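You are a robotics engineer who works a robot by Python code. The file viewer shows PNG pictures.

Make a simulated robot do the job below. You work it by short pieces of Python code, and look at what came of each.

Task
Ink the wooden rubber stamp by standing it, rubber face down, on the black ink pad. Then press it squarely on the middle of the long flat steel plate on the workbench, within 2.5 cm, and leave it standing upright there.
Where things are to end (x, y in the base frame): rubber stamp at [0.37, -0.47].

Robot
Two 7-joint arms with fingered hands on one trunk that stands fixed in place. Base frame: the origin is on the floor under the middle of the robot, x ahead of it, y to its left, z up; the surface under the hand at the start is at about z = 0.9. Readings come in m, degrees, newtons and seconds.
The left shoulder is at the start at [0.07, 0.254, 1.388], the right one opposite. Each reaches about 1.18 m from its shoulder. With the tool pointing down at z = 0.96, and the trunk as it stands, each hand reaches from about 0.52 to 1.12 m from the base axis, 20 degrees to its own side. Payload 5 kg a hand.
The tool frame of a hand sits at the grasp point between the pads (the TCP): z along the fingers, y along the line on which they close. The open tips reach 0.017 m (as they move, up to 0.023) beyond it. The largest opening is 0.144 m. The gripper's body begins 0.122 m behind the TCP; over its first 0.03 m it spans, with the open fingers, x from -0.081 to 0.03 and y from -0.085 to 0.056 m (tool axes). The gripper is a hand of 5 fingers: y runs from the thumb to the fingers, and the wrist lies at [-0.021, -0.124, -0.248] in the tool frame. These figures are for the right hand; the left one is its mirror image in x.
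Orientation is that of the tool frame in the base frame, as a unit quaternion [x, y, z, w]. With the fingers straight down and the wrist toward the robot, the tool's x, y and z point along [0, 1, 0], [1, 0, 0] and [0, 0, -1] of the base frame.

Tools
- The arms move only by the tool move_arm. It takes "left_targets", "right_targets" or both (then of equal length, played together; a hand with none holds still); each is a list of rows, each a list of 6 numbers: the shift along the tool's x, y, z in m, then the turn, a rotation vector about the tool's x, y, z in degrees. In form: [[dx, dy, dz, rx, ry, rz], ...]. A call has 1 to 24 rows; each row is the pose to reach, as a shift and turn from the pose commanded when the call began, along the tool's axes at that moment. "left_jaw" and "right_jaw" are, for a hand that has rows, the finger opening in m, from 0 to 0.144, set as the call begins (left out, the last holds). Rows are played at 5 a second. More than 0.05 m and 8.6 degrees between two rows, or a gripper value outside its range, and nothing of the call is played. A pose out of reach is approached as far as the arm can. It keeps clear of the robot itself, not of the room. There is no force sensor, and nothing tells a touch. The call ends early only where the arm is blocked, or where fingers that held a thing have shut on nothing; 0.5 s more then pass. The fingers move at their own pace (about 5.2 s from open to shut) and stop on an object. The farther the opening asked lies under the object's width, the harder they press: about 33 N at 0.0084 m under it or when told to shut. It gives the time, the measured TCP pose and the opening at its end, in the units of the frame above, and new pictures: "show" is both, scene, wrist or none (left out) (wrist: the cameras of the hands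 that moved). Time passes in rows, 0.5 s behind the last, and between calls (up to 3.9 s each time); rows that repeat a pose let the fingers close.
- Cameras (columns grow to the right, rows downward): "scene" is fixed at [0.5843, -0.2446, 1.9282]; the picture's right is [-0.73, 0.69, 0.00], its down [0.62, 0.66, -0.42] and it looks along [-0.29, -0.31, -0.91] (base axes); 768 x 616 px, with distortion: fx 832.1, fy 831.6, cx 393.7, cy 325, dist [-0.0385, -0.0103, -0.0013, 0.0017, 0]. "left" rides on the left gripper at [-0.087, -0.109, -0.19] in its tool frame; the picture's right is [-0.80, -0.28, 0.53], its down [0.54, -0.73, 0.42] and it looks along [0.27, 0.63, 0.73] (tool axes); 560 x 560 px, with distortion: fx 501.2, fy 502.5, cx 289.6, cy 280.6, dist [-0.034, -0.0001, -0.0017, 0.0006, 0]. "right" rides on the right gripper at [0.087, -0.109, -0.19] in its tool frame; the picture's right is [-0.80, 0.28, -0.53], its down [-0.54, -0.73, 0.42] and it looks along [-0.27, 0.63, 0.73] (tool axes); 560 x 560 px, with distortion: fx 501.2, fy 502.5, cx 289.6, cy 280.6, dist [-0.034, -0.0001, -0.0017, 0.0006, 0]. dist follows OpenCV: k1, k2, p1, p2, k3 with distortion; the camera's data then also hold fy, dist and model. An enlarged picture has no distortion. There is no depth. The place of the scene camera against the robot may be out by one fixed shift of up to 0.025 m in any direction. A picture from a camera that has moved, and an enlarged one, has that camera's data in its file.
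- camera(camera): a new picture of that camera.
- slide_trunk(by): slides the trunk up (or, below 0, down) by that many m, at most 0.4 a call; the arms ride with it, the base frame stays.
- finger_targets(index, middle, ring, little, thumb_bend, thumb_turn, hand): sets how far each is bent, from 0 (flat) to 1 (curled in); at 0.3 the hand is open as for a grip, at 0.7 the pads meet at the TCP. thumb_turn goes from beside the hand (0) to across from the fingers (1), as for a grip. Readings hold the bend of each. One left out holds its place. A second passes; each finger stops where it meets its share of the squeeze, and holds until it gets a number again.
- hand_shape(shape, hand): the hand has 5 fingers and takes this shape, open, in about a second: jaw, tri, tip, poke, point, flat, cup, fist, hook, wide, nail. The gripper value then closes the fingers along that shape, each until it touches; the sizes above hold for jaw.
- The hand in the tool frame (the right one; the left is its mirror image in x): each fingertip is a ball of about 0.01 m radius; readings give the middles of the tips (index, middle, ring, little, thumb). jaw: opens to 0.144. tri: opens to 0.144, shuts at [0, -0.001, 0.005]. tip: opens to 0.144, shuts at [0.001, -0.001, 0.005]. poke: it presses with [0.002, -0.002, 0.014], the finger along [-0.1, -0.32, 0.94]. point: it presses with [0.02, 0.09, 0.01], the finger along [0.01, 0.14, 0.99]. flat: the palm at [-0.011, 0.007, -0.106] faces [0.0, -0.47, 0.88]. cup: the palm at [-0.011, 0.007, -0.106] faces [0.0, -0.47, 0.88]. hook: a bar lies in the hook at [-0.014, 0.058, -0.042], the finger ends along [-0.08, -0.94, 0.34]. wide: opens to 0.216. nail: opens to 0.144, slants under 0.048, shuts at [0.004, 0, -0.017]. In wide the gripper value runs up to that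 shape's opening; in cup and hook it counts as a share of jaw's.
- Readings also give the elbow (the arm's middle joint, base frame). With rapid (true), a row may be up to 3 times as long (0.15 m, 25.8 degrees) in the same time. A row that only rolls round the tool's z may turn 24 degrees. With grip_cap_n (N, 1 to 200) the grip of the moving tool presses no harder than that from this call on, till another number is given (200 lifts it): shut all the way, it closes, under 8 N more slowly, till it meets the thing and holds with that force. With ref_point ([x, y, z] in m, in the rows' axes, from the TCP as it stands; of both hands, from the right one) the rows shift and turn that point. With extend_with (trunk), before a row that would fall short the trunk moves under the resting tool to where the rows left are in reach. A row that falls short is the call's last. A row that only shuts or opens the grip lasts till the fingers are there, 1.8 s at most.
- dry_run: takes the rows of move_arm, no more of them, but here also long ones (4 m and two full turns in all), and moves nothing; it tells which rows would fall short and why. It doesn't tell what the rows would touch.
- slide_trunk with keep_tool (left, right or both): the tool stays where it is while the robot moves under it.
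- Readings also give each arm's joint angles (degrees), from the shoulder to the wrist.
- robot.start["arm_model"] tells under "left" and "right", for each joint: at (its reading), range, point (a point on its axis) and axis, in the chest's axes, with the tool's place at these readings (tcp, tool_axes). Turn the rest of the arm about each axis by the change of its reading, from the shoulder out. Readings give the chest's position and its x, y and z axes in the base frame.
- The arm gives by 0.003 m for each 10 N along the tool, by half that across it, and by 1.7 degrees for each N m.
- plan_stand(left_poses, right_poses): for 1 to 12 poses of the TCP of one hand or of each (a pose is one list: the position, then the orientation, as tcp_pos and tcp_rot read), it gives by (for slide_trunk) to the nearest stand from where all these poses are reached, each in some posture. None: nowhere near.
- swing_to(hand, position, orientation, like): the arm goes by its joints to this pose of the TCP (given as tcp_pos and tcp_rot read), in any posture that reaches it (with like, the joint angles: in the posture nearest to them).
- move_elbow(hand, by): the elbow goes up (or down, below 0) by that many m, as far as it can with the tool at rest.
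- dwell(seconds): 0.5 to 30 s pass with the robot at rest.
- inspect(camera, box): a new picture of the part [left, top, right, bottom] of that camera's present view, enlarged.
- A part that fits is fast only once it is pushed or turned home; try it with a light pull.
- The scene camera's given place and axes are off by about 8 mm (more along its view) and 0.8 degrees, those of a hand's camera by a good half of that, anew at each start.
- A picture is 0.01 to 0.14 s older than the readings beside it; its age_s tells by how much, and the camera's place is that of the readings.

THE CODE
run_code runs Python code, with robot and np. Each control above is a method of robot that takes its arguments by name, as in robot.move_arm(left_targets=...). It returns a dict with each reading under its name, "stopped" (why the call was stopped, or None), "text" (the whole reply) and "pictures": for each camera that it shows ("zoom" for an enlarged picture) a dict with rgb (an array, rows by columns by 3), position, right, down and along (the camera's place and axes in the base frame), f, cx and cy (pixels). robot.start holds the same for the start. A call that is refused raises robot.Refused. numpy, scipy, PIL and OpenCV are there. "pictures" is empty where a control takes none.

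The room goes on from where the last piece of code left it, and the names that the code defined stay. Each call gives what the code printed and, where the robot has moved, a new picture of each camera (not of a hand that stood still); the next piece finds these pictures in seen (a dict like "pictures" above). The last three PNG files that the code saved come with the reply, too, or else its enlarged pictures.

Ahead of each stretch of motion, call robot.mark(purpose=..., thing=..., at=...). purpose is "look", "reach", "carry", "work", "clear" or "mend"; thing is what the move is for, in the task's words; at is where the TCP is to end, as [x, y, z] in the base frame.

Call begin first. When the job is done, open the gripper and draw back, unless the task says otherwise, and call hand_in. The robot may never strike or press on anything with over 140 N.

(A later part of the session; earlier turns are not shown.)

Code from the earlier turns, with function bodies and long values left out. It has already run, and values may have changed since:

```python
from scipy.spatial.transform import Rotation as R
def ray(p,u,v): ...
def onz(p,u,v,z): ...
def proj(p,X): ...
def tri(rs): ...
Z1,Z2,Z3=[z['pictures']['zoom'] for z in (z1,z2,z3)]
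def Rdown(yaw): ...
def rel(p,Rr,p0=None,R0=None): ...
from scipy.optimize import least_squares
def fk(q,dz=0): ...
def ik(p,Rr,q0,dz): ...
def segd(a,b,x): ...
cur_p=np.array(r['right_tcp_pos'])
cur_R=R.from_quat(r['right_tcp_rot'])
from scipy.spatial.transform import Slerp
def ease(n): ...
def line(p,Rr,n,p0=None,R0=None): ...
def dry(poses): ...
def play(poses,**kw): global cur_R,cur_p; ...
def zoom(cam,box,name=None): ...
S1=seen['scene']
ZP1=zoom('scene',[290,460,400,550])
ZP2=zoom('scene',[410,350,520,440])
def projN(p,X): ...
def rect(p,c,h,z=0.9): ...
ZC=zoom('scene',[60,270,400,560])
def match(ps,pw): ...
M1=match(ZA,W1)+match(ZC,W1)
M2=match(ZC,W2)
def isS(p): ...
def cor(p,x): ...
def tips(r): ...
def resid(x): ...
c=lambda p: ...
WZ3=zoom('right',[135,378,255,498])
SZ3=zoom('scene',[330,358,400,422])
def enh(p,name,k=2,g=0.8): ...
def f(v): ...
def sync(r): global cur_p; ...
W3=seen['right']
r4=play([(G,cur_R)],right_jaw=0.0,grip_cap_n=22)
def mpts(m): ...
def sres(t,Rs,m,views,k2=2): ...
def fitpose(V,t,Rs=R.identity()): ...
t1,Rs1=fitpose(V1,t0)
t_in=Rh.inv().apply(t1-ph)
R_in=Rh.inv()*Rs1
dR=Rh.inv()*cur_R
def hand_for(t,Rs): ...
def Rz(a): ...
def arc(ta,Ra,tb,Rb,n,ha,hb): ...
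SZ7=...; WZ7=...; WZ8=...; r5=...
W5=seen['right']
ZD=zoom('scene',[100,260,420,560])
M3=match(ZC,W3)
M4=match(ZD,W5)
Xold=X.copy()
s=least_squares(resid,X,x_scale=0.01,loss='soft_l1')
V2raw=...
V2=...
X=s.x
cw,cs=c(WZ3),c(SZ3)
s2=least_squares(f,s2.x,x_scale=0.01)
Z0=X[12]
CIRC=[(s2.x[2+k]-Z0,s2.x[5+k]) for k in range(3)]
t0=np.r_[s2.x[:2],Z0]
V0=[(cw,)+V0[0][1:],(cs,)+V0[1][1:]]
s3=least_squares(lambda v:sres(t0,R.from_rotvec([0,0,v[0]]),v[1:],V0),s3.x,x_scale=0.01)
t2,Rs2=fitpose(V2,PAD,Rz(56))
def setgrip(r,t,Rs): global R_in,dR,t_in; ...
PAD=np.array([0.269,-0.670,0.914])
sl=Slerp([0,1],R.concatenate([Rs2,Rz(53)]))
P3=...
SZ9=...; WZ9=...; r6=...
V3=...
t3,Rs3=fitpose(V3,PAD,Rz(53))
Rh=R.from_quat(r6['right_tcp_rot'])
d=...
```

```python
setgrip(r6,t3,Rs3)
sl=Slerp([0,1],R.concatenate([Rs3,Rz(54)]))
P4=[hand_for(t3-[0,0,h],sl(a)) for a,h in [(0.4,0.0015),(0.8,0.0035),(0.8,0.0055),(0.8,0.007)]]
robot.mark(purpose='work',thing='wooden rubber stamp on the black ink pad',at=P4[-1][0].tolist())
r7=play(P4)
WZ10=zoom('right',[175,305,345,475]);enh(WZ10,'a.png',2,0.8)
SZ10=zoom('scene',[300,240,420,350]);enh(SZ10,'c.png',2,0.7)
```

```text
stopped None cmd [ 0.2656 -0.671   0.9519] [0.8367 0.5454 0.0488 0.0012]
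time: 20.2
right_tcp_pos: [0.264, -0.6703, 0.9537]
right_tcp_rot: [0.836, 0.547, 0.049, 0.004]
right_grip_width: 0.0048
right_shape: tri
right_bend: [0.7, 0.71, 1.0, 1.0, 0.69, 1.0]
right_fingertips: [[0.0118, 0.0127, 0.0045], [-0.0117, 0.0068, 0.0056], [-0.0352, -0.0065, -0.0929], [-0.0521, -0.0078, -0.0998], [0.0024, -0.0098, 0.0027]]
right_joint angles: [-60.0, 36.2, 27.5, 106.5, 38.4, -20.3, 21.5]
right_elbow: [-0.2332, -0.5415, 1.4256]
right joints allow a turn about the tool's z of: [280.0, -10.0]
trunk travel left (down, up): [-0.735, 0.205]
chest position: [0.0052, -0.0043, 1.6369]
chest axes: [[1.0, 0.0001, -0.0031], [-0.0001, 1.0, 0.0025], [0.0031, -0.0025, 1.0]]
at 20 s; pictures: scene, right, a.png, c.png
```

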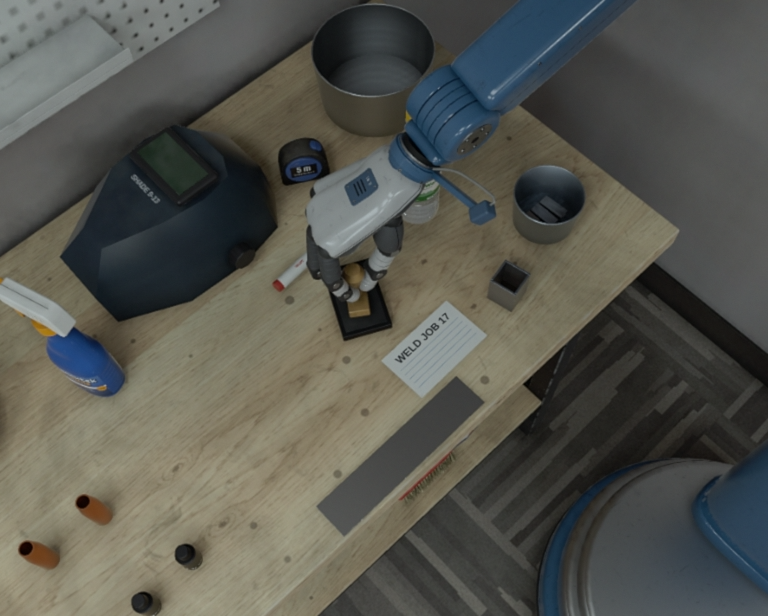

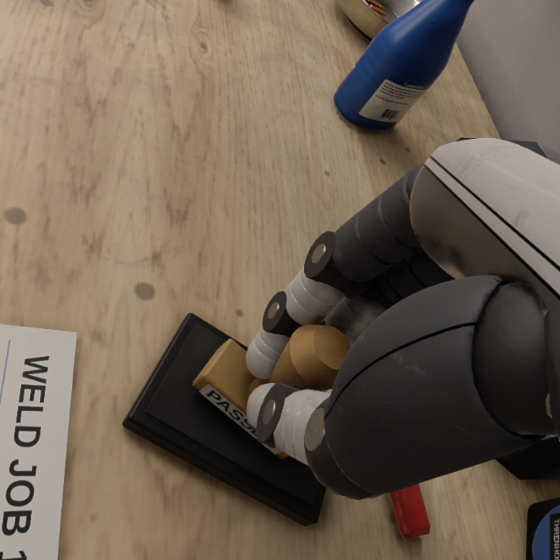

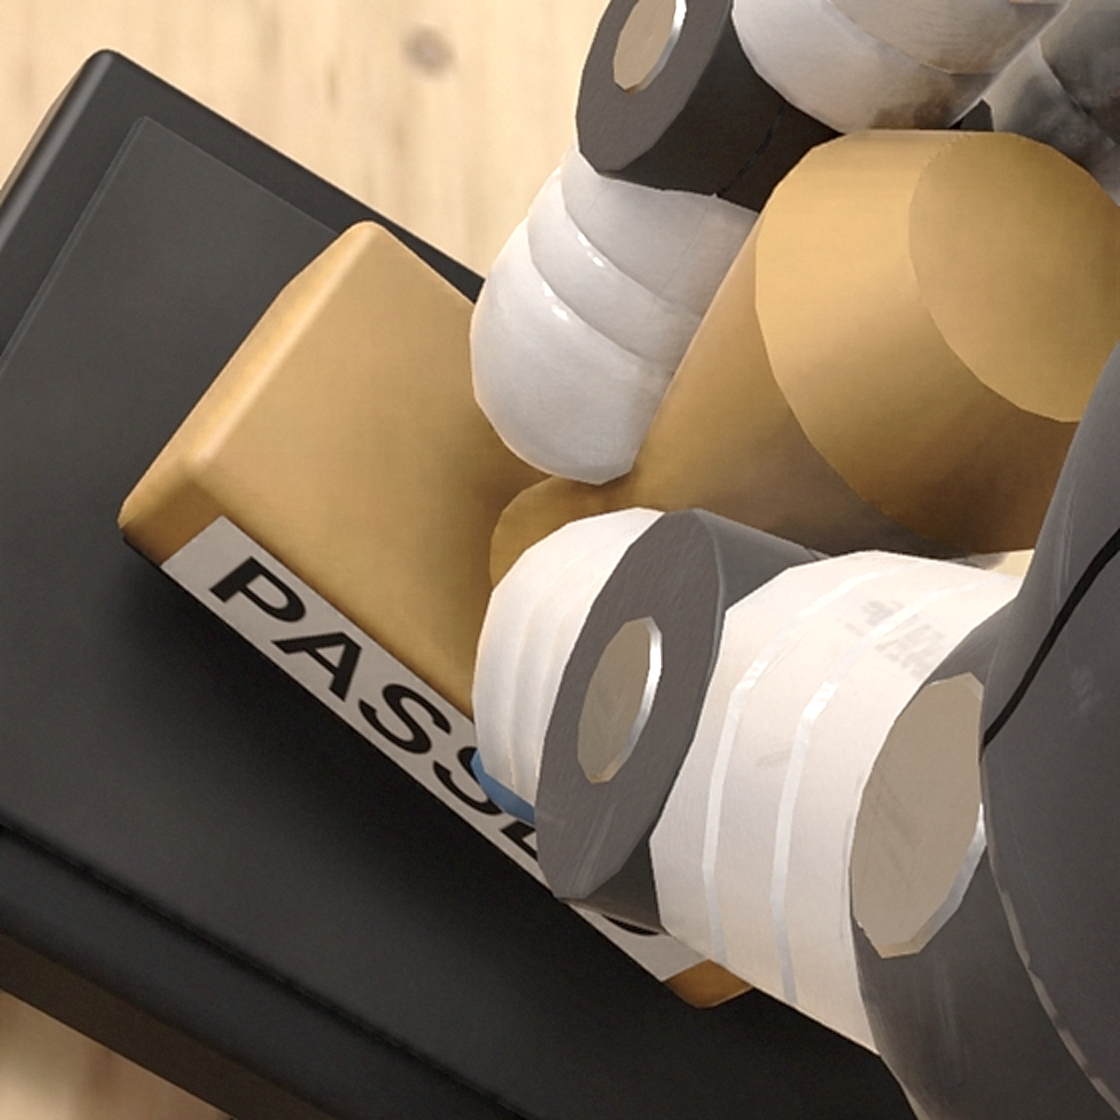

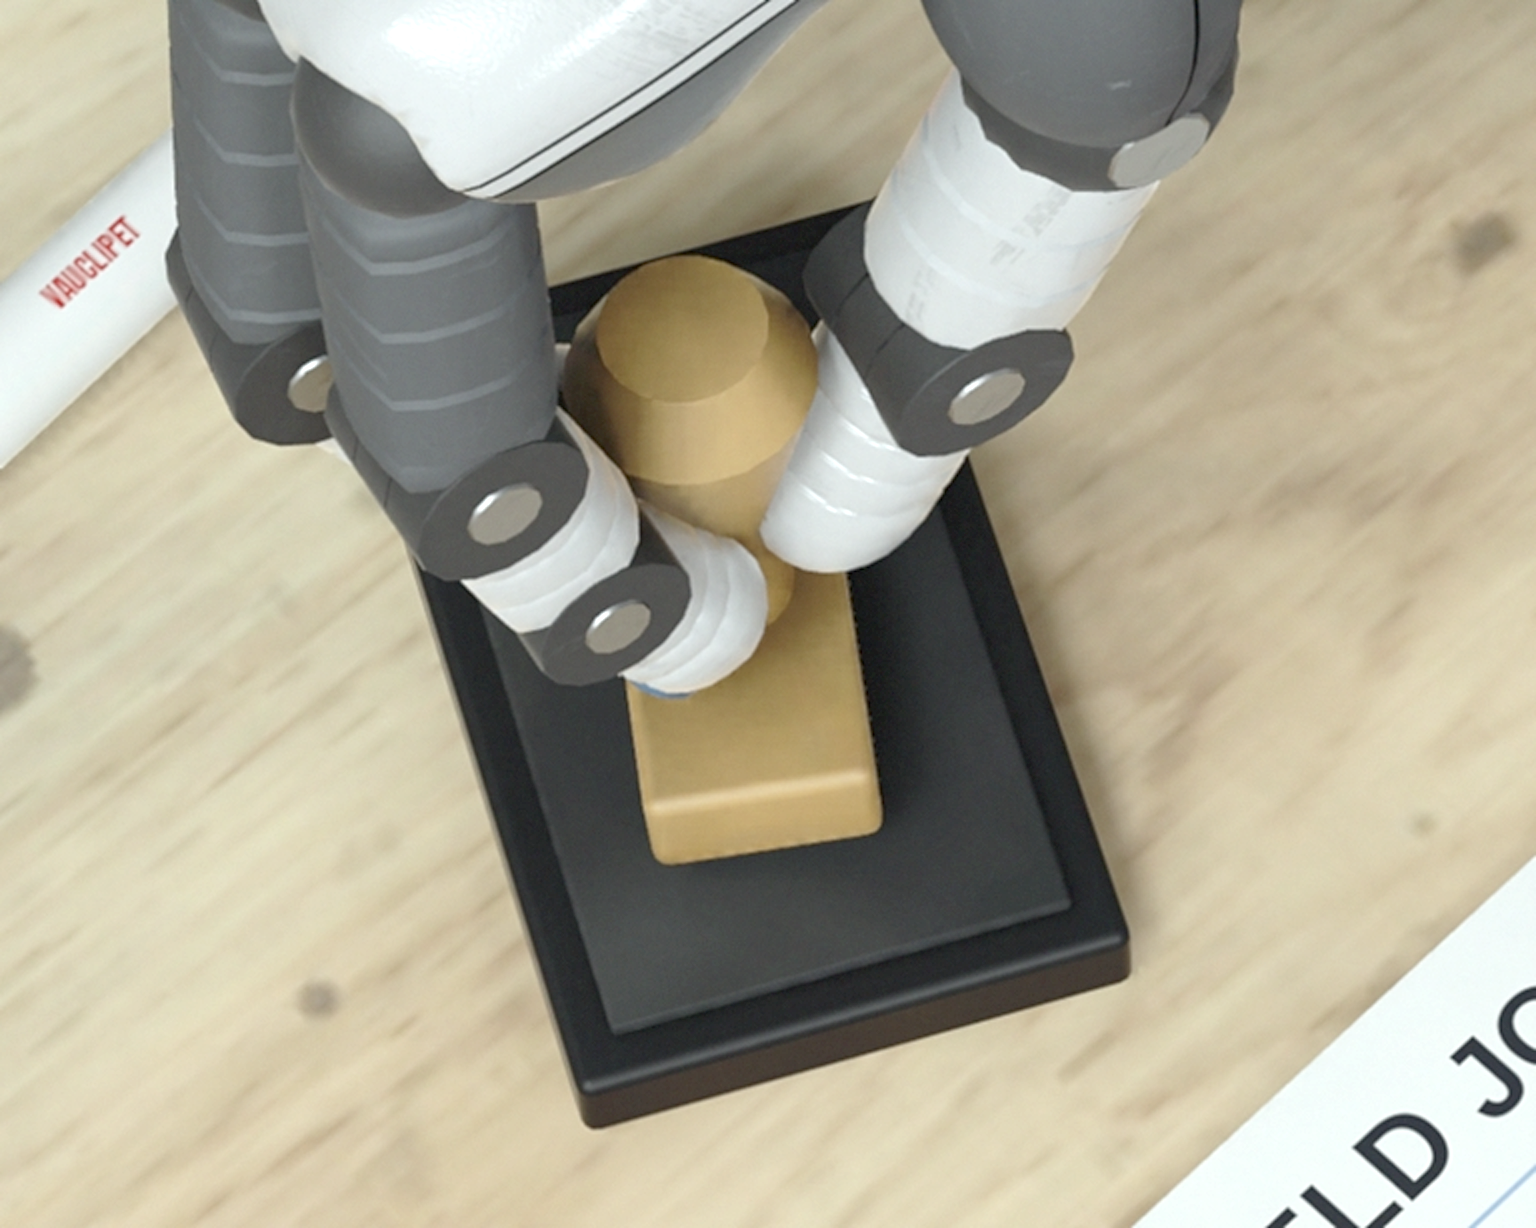

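```python
V4=[(c(WZ10),[[(909,222),(918,175),(950,141),(1003,132),(1058,148),(1105,183),(920,285),(953,345),(1003,393),(1060,420)],[(755,290),(759,228),(780,180),(820,145),(868,129),(768,360),(803,438),(858,500),(925,544)],[(490,560),(505,508)]],dict(A=(221,515),B=(161,567),D=(660,982),E=(365,243))),
(c(SZ10),[[(596,330),(620,280),(683,255),(745,276),(768,323),(745,375),(680,401),(618,380)],[(562,380),(817,365),(680,484),(775,455)]],{})]
t4,Rs4=fitpose(V4,PAD,Rz(53))
assert Rs4.apply([0,0,1])[2]>0.985
robot.mark(purpose='work',thing='stand the wooden rubber stamp on the black ink pad',at=cur_p.tolist())
r8=play([(cur_p+[0,0,0.0005],cur_R)],right_jaw=0.034)
WZ11=zoom('right',[175,305,345,475]);enh(WZ11,'a.png',2,0.8)
SZ11=zoom('scene',[300,240,420,350]);enh(SZ11,'c.png',2,0.7)
```

```text
[ 0.2708 -0.6692  0.917 ] [55.3432 -2.6266  1.8319] up [ 0.0002 -0.0559  0.9984] rms 0.19904511481095982
stopped None cmd [ 0.2656 -0.671   0.9524] [0.8367 0.5454 0.0488 0.0012]
time: 22.0
right_tcp_pos: [0.2636, -0.6703, 0.9524]
right_tcp_rot: [0.836, 0.547, 0.049, 0.002]
right_grip_width: 0.036
right_shape: tri
right_bend: [0.6, 0.61, 0.96, 0.96, 0.6, 1.0]
right_fingertips: [[0.0116, 0.0271, 0.0048], [-0.0122, 0.0265, 0.005], [-0.0347, -0.0106, -0.0798], [-0.0522, -0.011, -0.0881], [0.0007, -0.0275, 0.0039]]
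right_joint angles: [-60.0, 36.3, 27.5, 106.5, 38.5, -20.3, 21.5]
right_elbow: [-0.2274, -0.543, 1.4278]
right joints allow a turn about the tool's z of: [280.0, -10.0]
trunk travel left (down, up): [-0.735, 0.205]
chest position: [0.0037, -0.0051, 1.6371]
chest axes: [[1.0, 0.0, -0.0032], [0.0, 1.0, 0.003], [0.0032, -0.003, 1.0]]
at 22 s; pictures: scene, right, a.png, c.png
```

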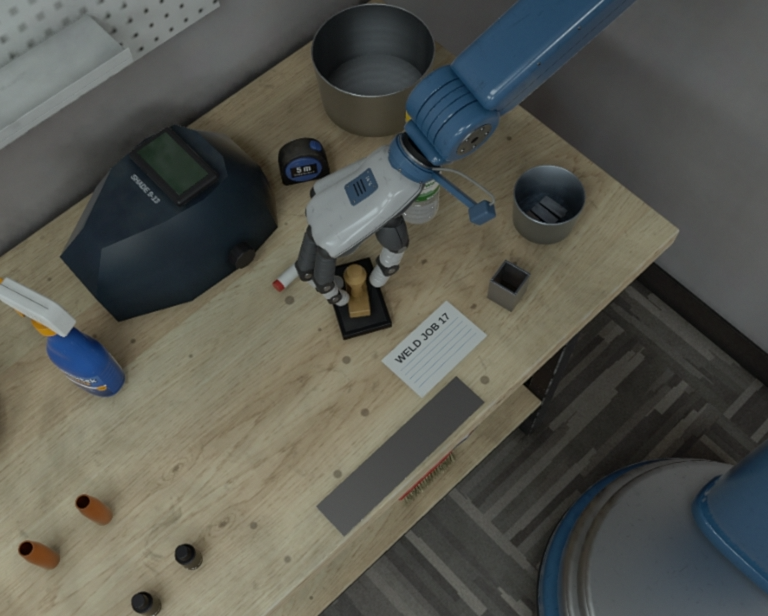

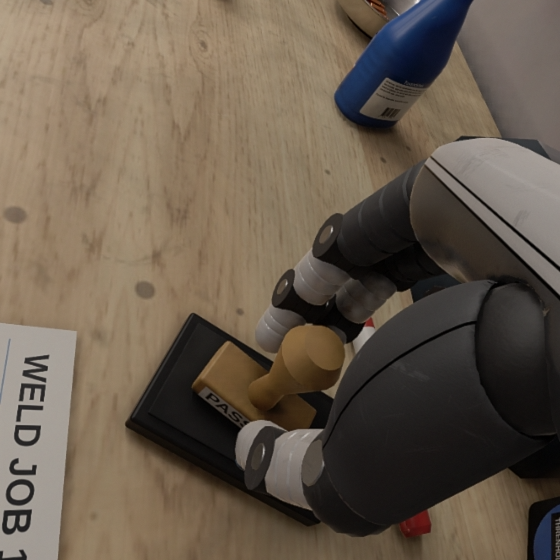

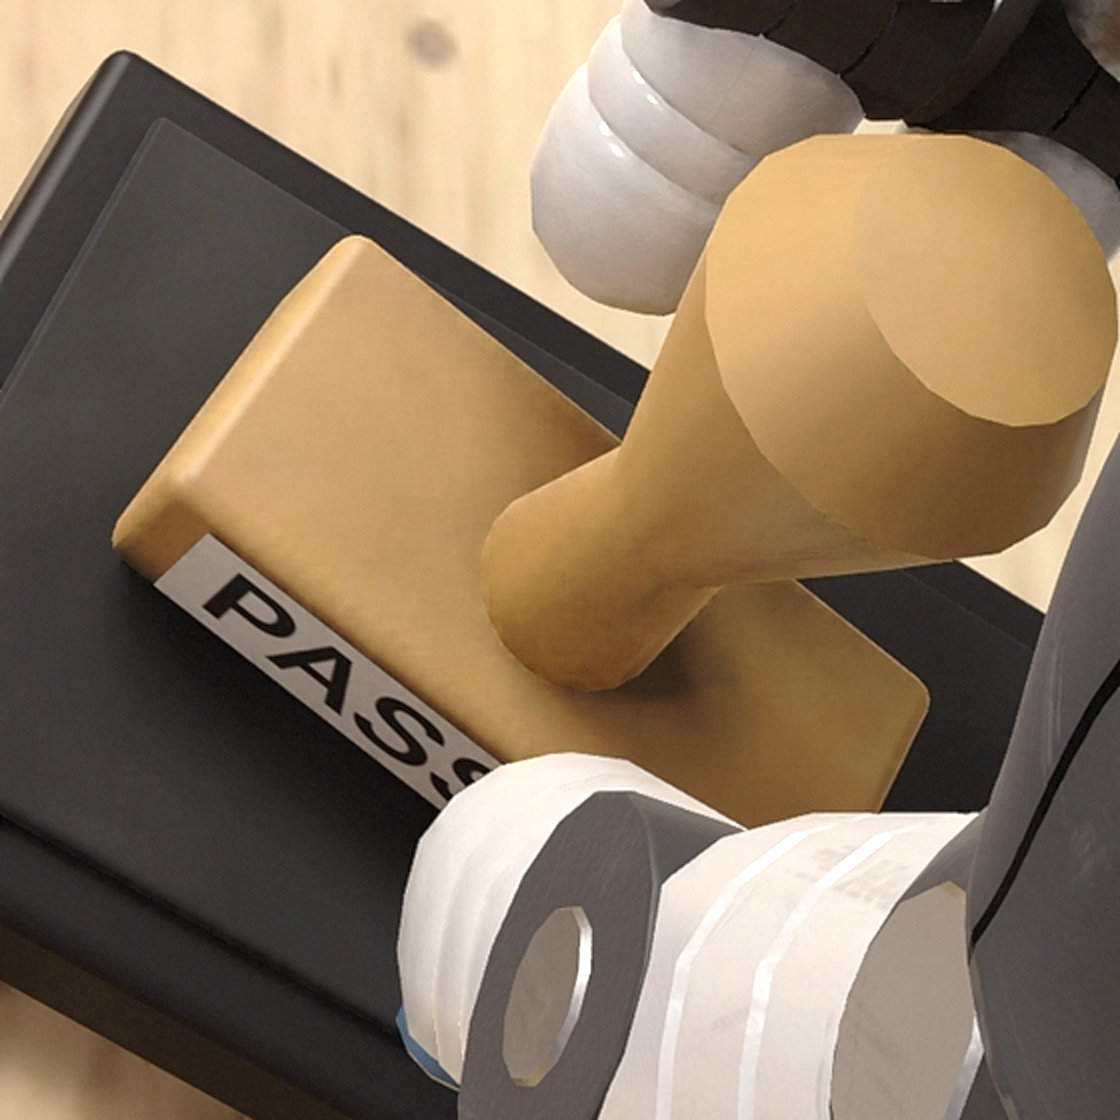

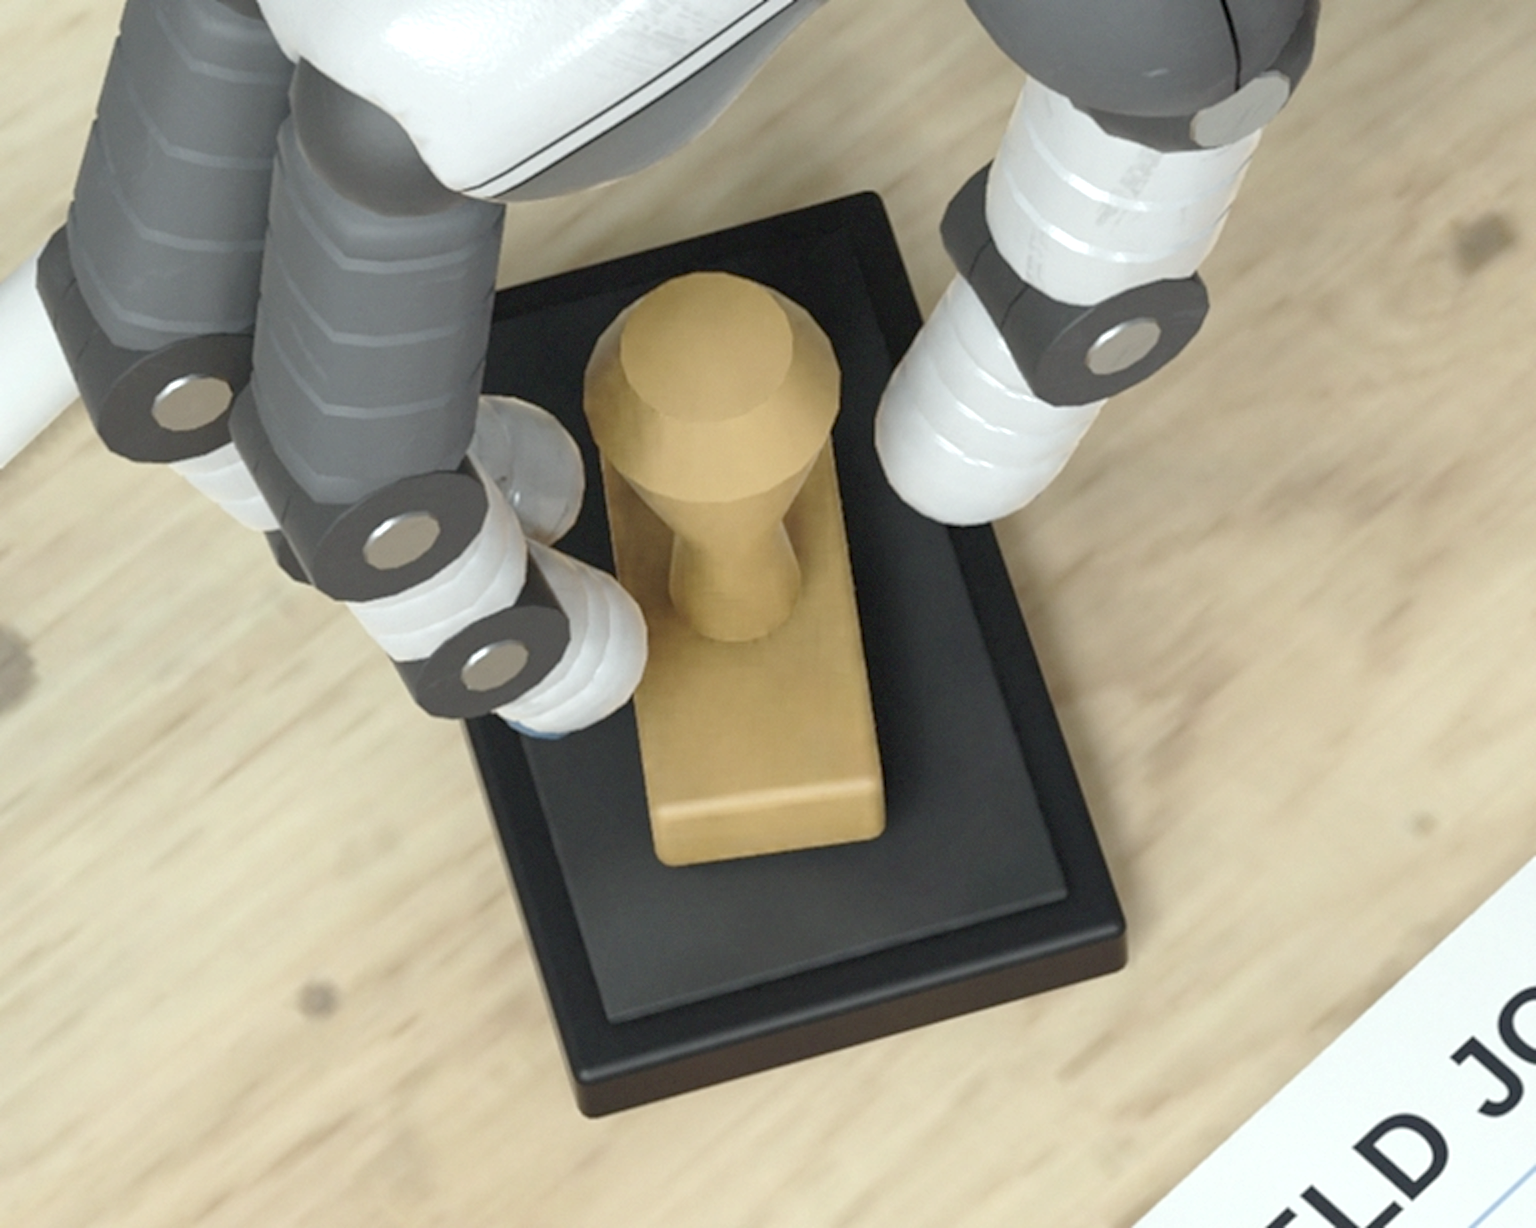

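```python
V5=[(c(WZ11),[[(853,232),(861,183),(890,148),(940,134),(995,143),(1048,174),(1090,222),(1114,280),(1118,335),(1103,385),(1066,420),(1012,426),(953,403),(900,357),(866,295)],[(705,298),(708,240),(728,192),(765,154),(815,133),(718,368),(757,445),(812,508),(878,549),(940,561),(1000,552),(1048,524),(1082,475)],[(481,572),(492,625),(530,670),(580,691),(625,683),(496,520)]],dict(A=(207,534),B=(154,585),E=(357,258))),
(c(SZ11),[[(620,348),(643,297),(705,272),(770,294),(793,343),(770,395),(706,421),(643,399)],[(584,395),(841,380),(710,501),(803,467),(633,478)],[(801,585),(740,641),(785,622),(669,590)]],{})]
t5,Rs5=fitpose(V5,PAD,Rz(53))
Rh=R.from_quat(r8['right_tcp_rot'])
print('tips in stamp frame',Rs5.inv().apply(tips(r8)[[0,1,4]]-t5))
for h in (0.0325,0.065): print(Rh.inv().apply(t5+Rs5.apply([0,0,h])-r8['right_tcp_pos']))
print((Rh*Rdown(0).inv()).as_euler('ZYX',degrees=True))
for rr,t,Rs in ((r4,t1,Rs1),(r5,t2,Rs2),(r6,t3,Rs3),(r7,t4,Rs4),(r8,t5,Rs5)):
    Rh=R.from_quat(rr['right_tcp_rot']);print('up in tool',Rh.inv().apply(Rs.apply([0,0,1])),'neck',Rh.inv().apply(t+Rs.apply([0,0,0.0325])-rr['right_tcp_pos']))
```

```text
[ 0.2698 -0.67    0.9151] [55.6565 -0.0712  0.0098] up [-0.0006 -0.0011  1.    ] rms 0.26463720605521523
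tips in stamp frame [[ 0.013  -0.0196  0.035 ]
 [-0.0103 -0.0235  0.0329]
 [-0.0077  0.0319  0.032 ]]
[0.0023 0.0053 0.0054]
[ 0.0049  0.0071 -0.027 ]
[-23.7365  -3.2631   4.5787]
up in tool [ 0.0713  0.0451 -0.9964] neck [0.0033 0.0021 0.0198]
up in tool [ 0.1004  0.047  -0.9938] neck [0.0016 0.0043 0.0173]
up in tool [ 0.072   0.0568 -0.9958] neck [0.0033 0.003  0.0108]
up in tool [ 0.0264  0.0828 -0.9962] neck [0.0017 0.0063 0.0048]
up in tool [ 0.0784  0.0569 -0.9953] neck [0.0023 0.0053 0.0054]
at 22 s; pictures: none, as the robot has not moved
```

```python
sync(r8)
Rg=R.from_euler('ZYX',[-24,-2.5,0],degrees=True)*Rdown(0)
G=t5+[0,0,0.033]-Rg.apply([0,0.003,0.0045])
print(G,Rg.inv().apply([0,0,1]))
robot.mark(purpose='reach',thing='wooden rubber stamp',at=G.tolist())
r9=play(line(G,Rg,3),right_jaw=0.0,grip_cap_n=7)
WZ12=zoom('right',[175,305,345,475]);enh(WZ12,'a.png',2,0.8)
SZ12=zoom('scene',[300,240,420,350]);enh(SZ12,'c.png',2,0.7)
```

```text
[ 0.2669 -0.6687  0.9524] [ 0.      0.0436 -0.999 ]
stopped None cmd [ 0.2669 -0.6687  0.9524] [0.8385 0.5445 0.0119 0.0183]
time: 23.1
right_tcp_pos: [0.2685, -0.6697, 0.9541]
right_tcp_rot: [0.838, 0.545, 0.011, 0.021]
right_grip_width: 0.0126
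right_shape: tri
right_bend: [0.68, 0.69, 0.95, 0.96, 0.65, 1.0]
right_fingertips: [[0.0134, 0.014, 0.006], [-0.0121, 0.012, 0.0057], [-0.0345, -0.0097, -0.0781], [-0.0518, -0.0126, -0.0875], [0.001, -0.0182, 0.0037]]
right_joint angles: [-56.5, 32.1, 28.5, 108.9, 30.7, -27.3, 21.6]
right_elbow: [-0.2366, -0.5152, 1.4011]
right joints allow a turn about the tool's z of: [290.0, -20.0]
trunk travel left (down, up): [-0.735, 0.205]
chest position: [0.0038, -0.0049, 1.6371]
chest axes: [[1.0, 0.0, -0.0033], [0.0, 1.0, 0.0029], [0.0033, -0.0029, 1.0]]
at 23 s; pictures: scene, right, a.png, c.png
```

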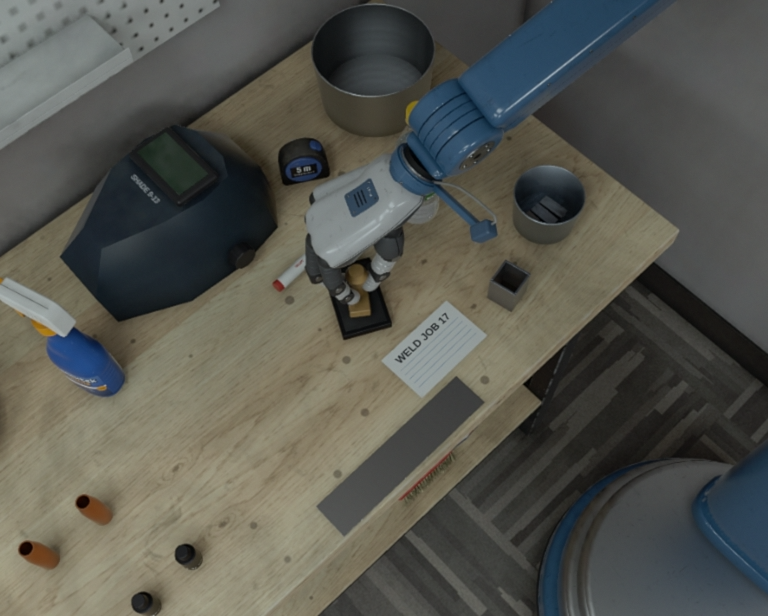

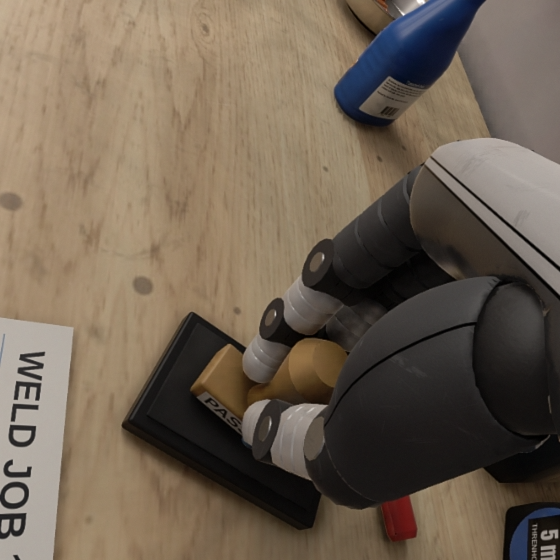

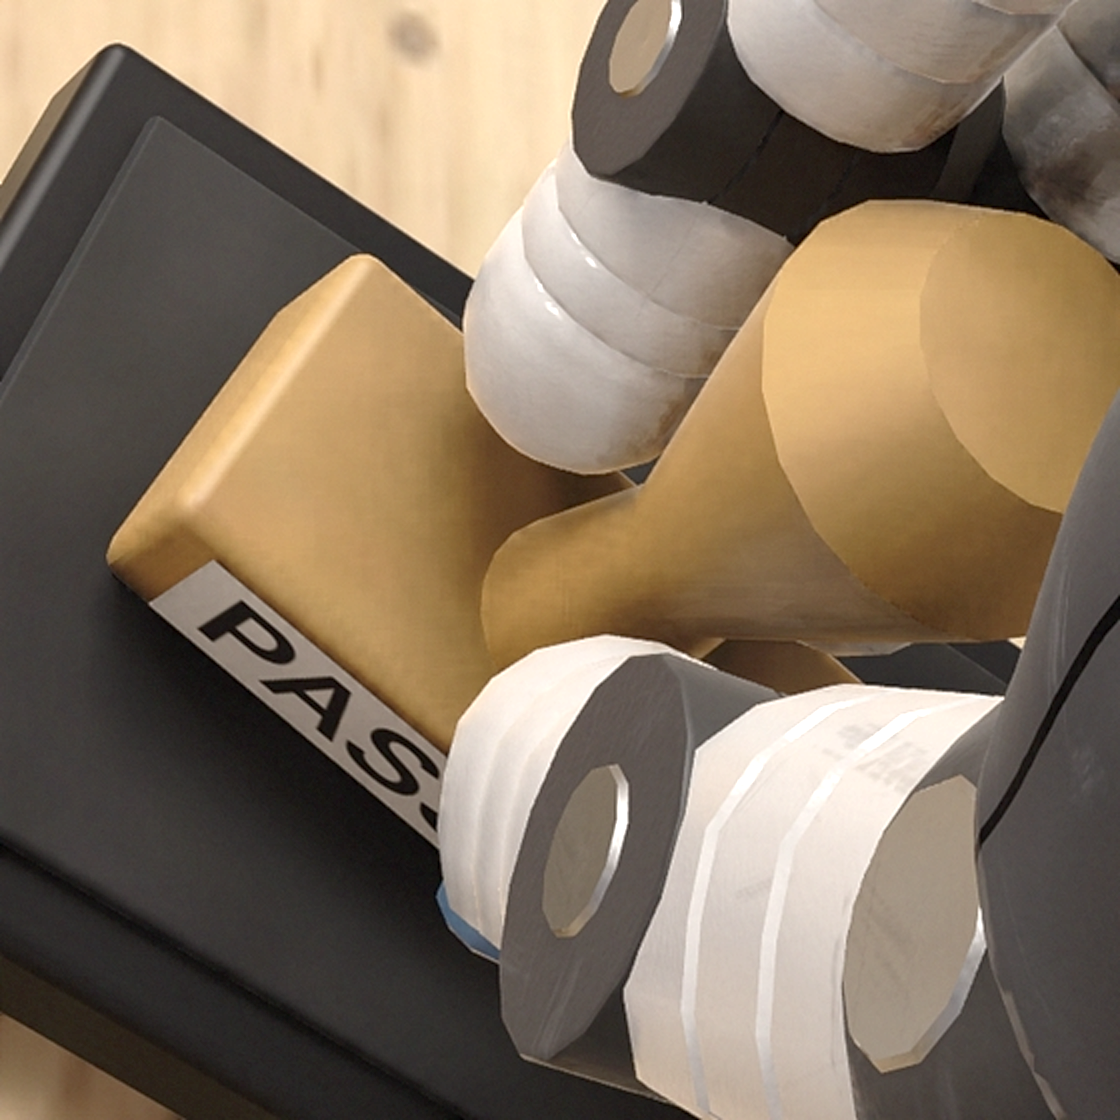

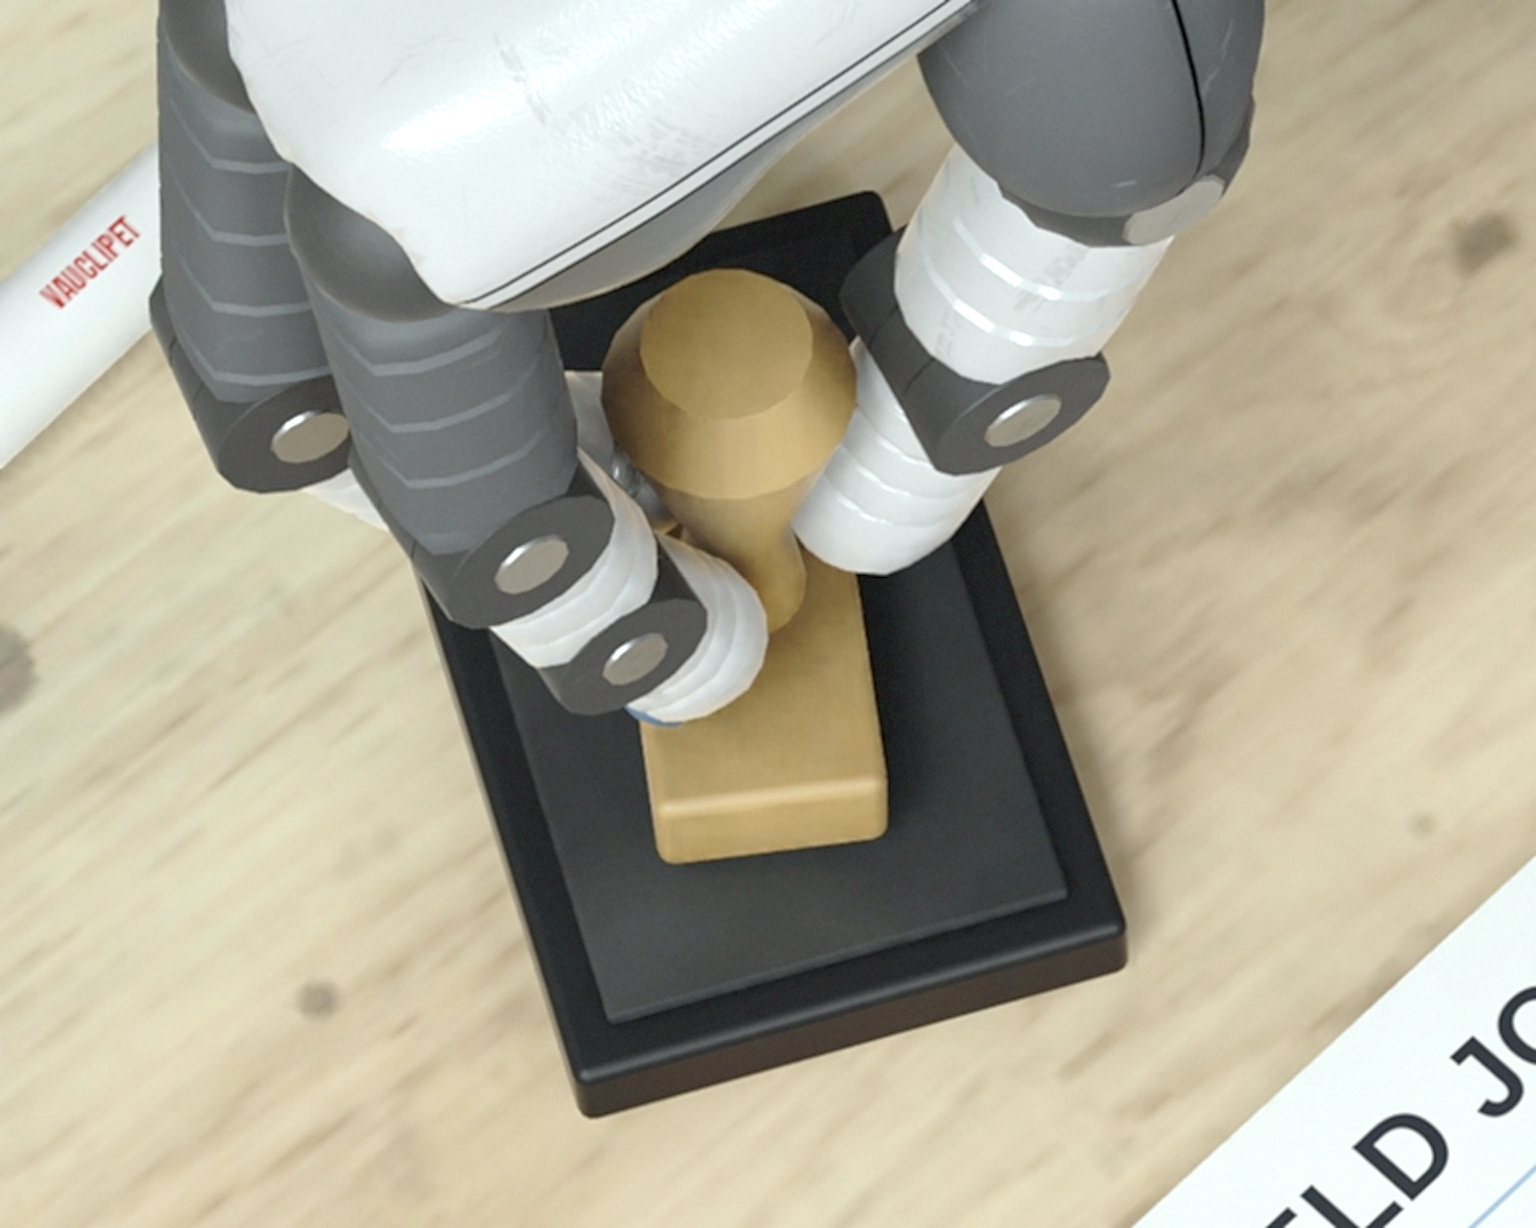

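```python
pl=np.array([onz(c(ZP1),188,315,0.9025),onz(c(ZP2),324,177,0.9025),onz(c(ZP2),517,352,0.9025),onz(c(ZP1),379,518,0.9025)]);print(pl,pl.mean(0))
pyaw=np.degrees(np.arctan2(*(pl[0]-pl[1])[1::-1]));print(pyaw)
PL=np.array([0.371,-0.470,0.9025])
setgrip(r9,t5,Rz(55.7))
P5=[hand_for(t5+[0,0,h],Rz(55.7)) for h in (0.001,0.005)]+arc(t5+[0,0,0.005],Rz(55.7),PL+[0,0,0.018],Rz(pyaw),16,0.05,0.045)
d=robot.dry_run(right_targets=[rel(*x) for x in P5])['text'];print(d)
if 'every row is in reach' in d:
    robot.mark(purpose='carry',thing='wooden rubber stamp',at=P5[-1][0].tolist())
    r10=play(P5)
    WZ13=zoom('right',[175,305,355,485]);enh(WZ13,'a.png',2,0.8)
    SZ13=zoom('scene',[340,390,460,500]);enh(SZ13,'c.png',2,0.7)
```

```text
[[ 0.4965 -0.4935  0.9025]
 [ 0.2476 -0.4995  0.9025]
 [ 0.2458 -0.4487  0.9025]
 [ 0.4949 -0.4421  0.9025]] [ 0.3712 -0.4709  0.9025]
1.3955733037672746
every row is in reach
right fingertips at the last pose, as now bent (base frame): [[0.385, -0.475, 0.953], [0.36, -0.478, 0.952], [0.333, -0.461, 1.036], [0.316, -0.462, 1.045], [0.367, -0.451, 0.952]]
stopped None cmd [ 0.3705 -0.4688  0.9595] [0.9946 0.1019 0.0022 0.0217]
time: 27.5
right_tcp_pos: [0.3706, -0.4682, 0.9569]
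right_tcp_rot: [0.994, 0.104, 0.003, 0.024]
right_grip_width: 0.0014
right_shape: tri
right_bend: [0.7, 0.71, 1.0, 1.0, 0.68, 1.0]
right_fingertips: [[0.0138, 0.0077, 0.005], [-0.0114, 0.0063, 0.0041], [-0.0349, -0.0059, -0.0929], [-0.0527, -0.008, -0.0991], [0.0003, -0.0141, 0.0048]]
right_joint angles: [-28.5, 13.4, 2.6, 120.7, -26.6, -86.6, 83.4]
right_elbow: [-0.118, -0.3647, 1.2199]
right joints allow a turn about the tool's z of: [70.0, -110.0]
trunk travel left (down, up): [-0.735, 0.205]
chest position: [0.0059, -0.0039, 1.6378]
chest axes: [[1.0, 0.0, -0.0039], [0.0, 1.0, 0.002], [0.0039, -0.002, 1.0]]
at 28 s; pictures: scene, right, a.png, c.png
```

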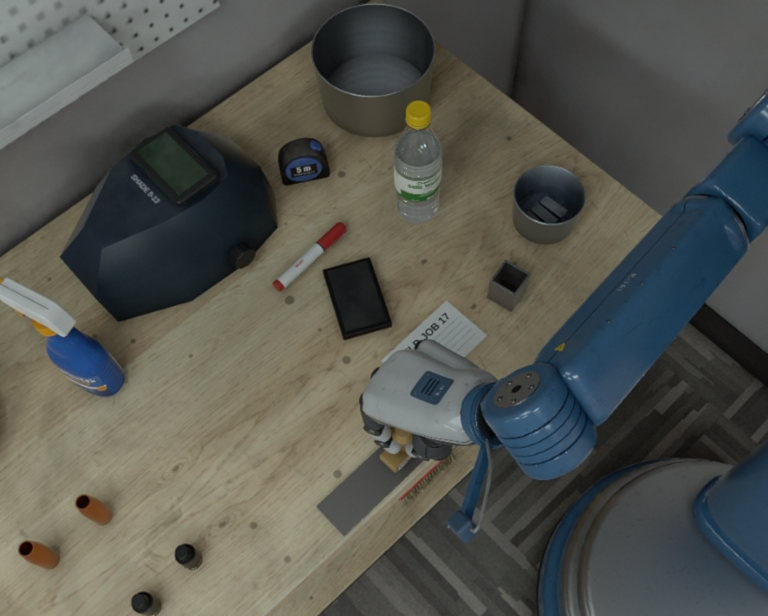

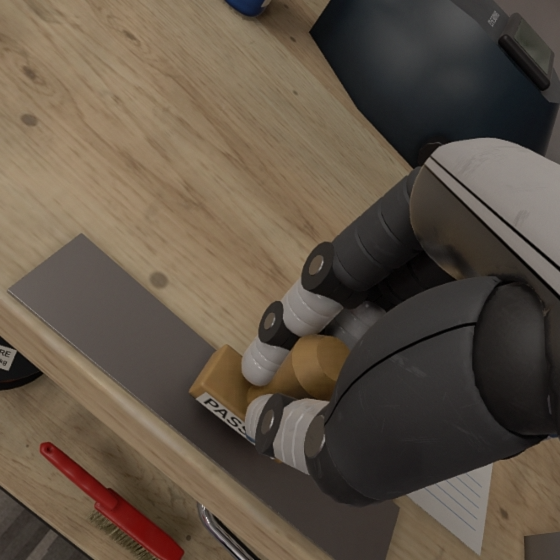

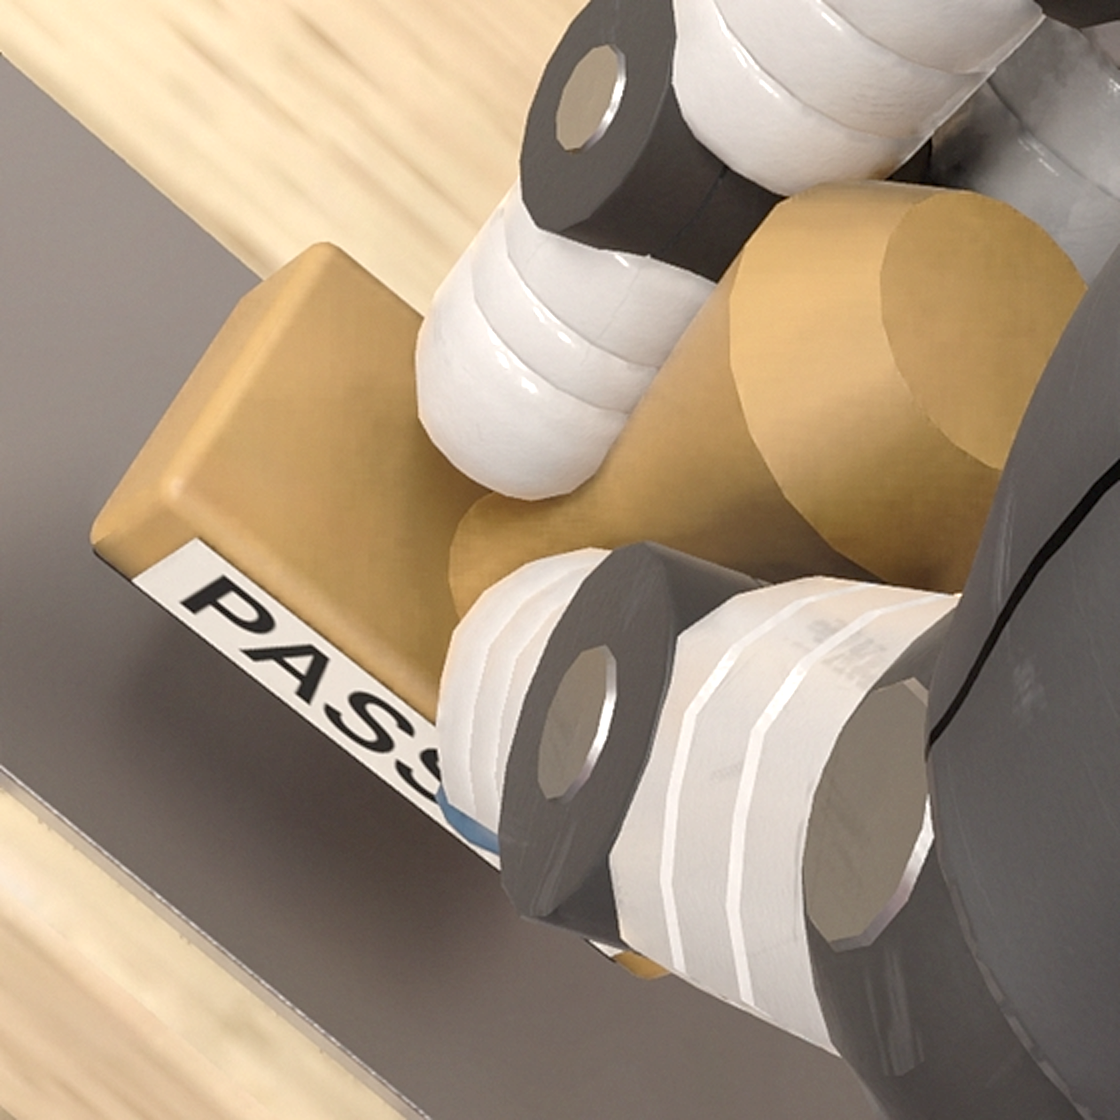

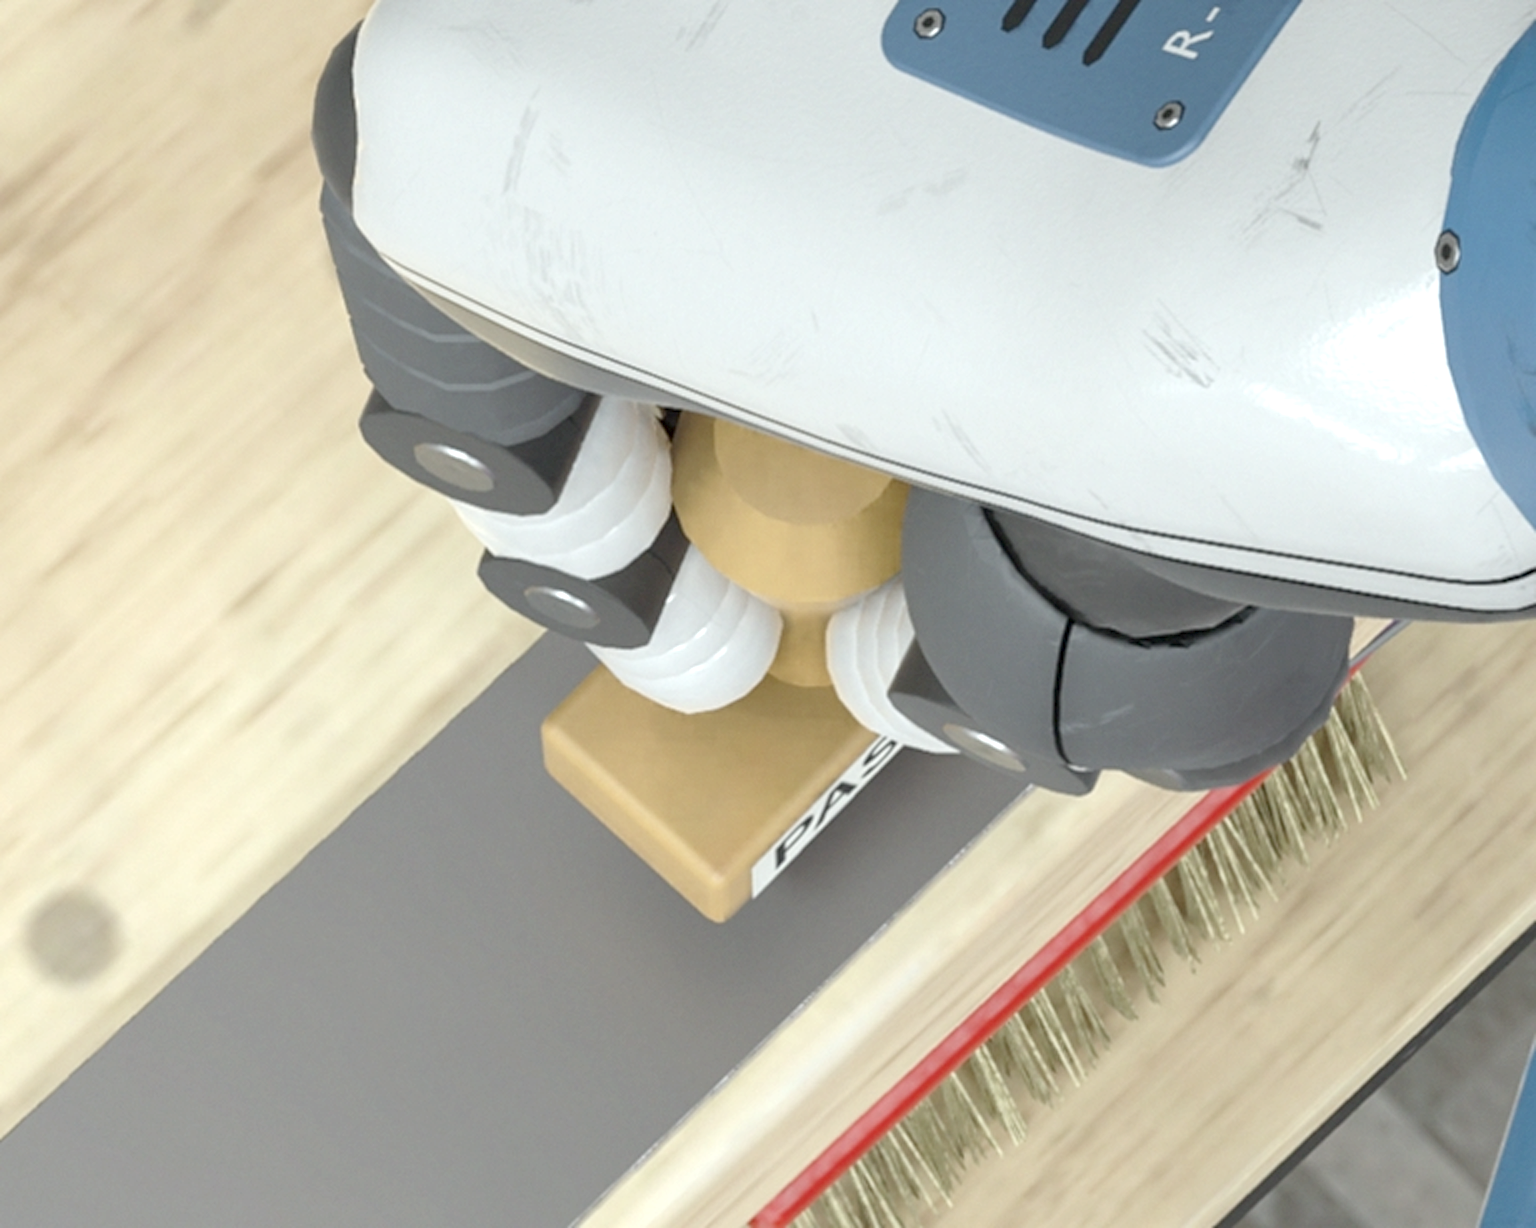

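```python
V6=[(c(WZ13),[[(879,280),(887,235),(912,204),(957,190),(1006,203),(1052,236),(890,340),(918,398),(962,446),(995,466)],[(729,340),(730,285),(745,236),(780,202),(826,184),(740,410),(773,482),(820,541),(880,578)],[(449,570),(460,515),(456,612)]],dict(A=(198,537),B=(133,579),D=(614,956),E=(322,263))),
(c(SZ13),[[(714,440),(735,495),(800,525),(860,510),(890,482)],[(672,480),(700,550),(760,595),(820,603),(880,585)],[(815,687),(780,680)]],dict(A=(750,869),B=(753,897)))]
fitpose(V6[:1],PL,Rz(0));t6,Rs6=fitpose(V6,PL,Rz(0))
Rh=R.from_quat(r10['right_tcp_rot'])
print('tips in stamp frame',Rs6.inv().apply(tips(r10)[[0,1,4]]-t6))
WZ14=zoom('right',[0,215,180,395]);enh(WZ14,'a.png',2,1);
```

```text
[ 0.3717 -0.4692  0.9193] [ 3.9249 -1.1249  1.2265] up [-0.0181 -0.0227  0.9996] rms 0.2159901920346245
[ 0.3714 -0.4695  0.9188] [ 4.4781 -1.467   1.2157] up [-0.0239 -0.0232  0.9994] rms 0.5496538694618027
tips in stamp frame [[ 0.0149 -0.004   0.0332]
 [-0.0103 -0.0058  0.0347]
 [-0.0014  0.0158  0.0323]]
at 28 s; pictures: a.png
```

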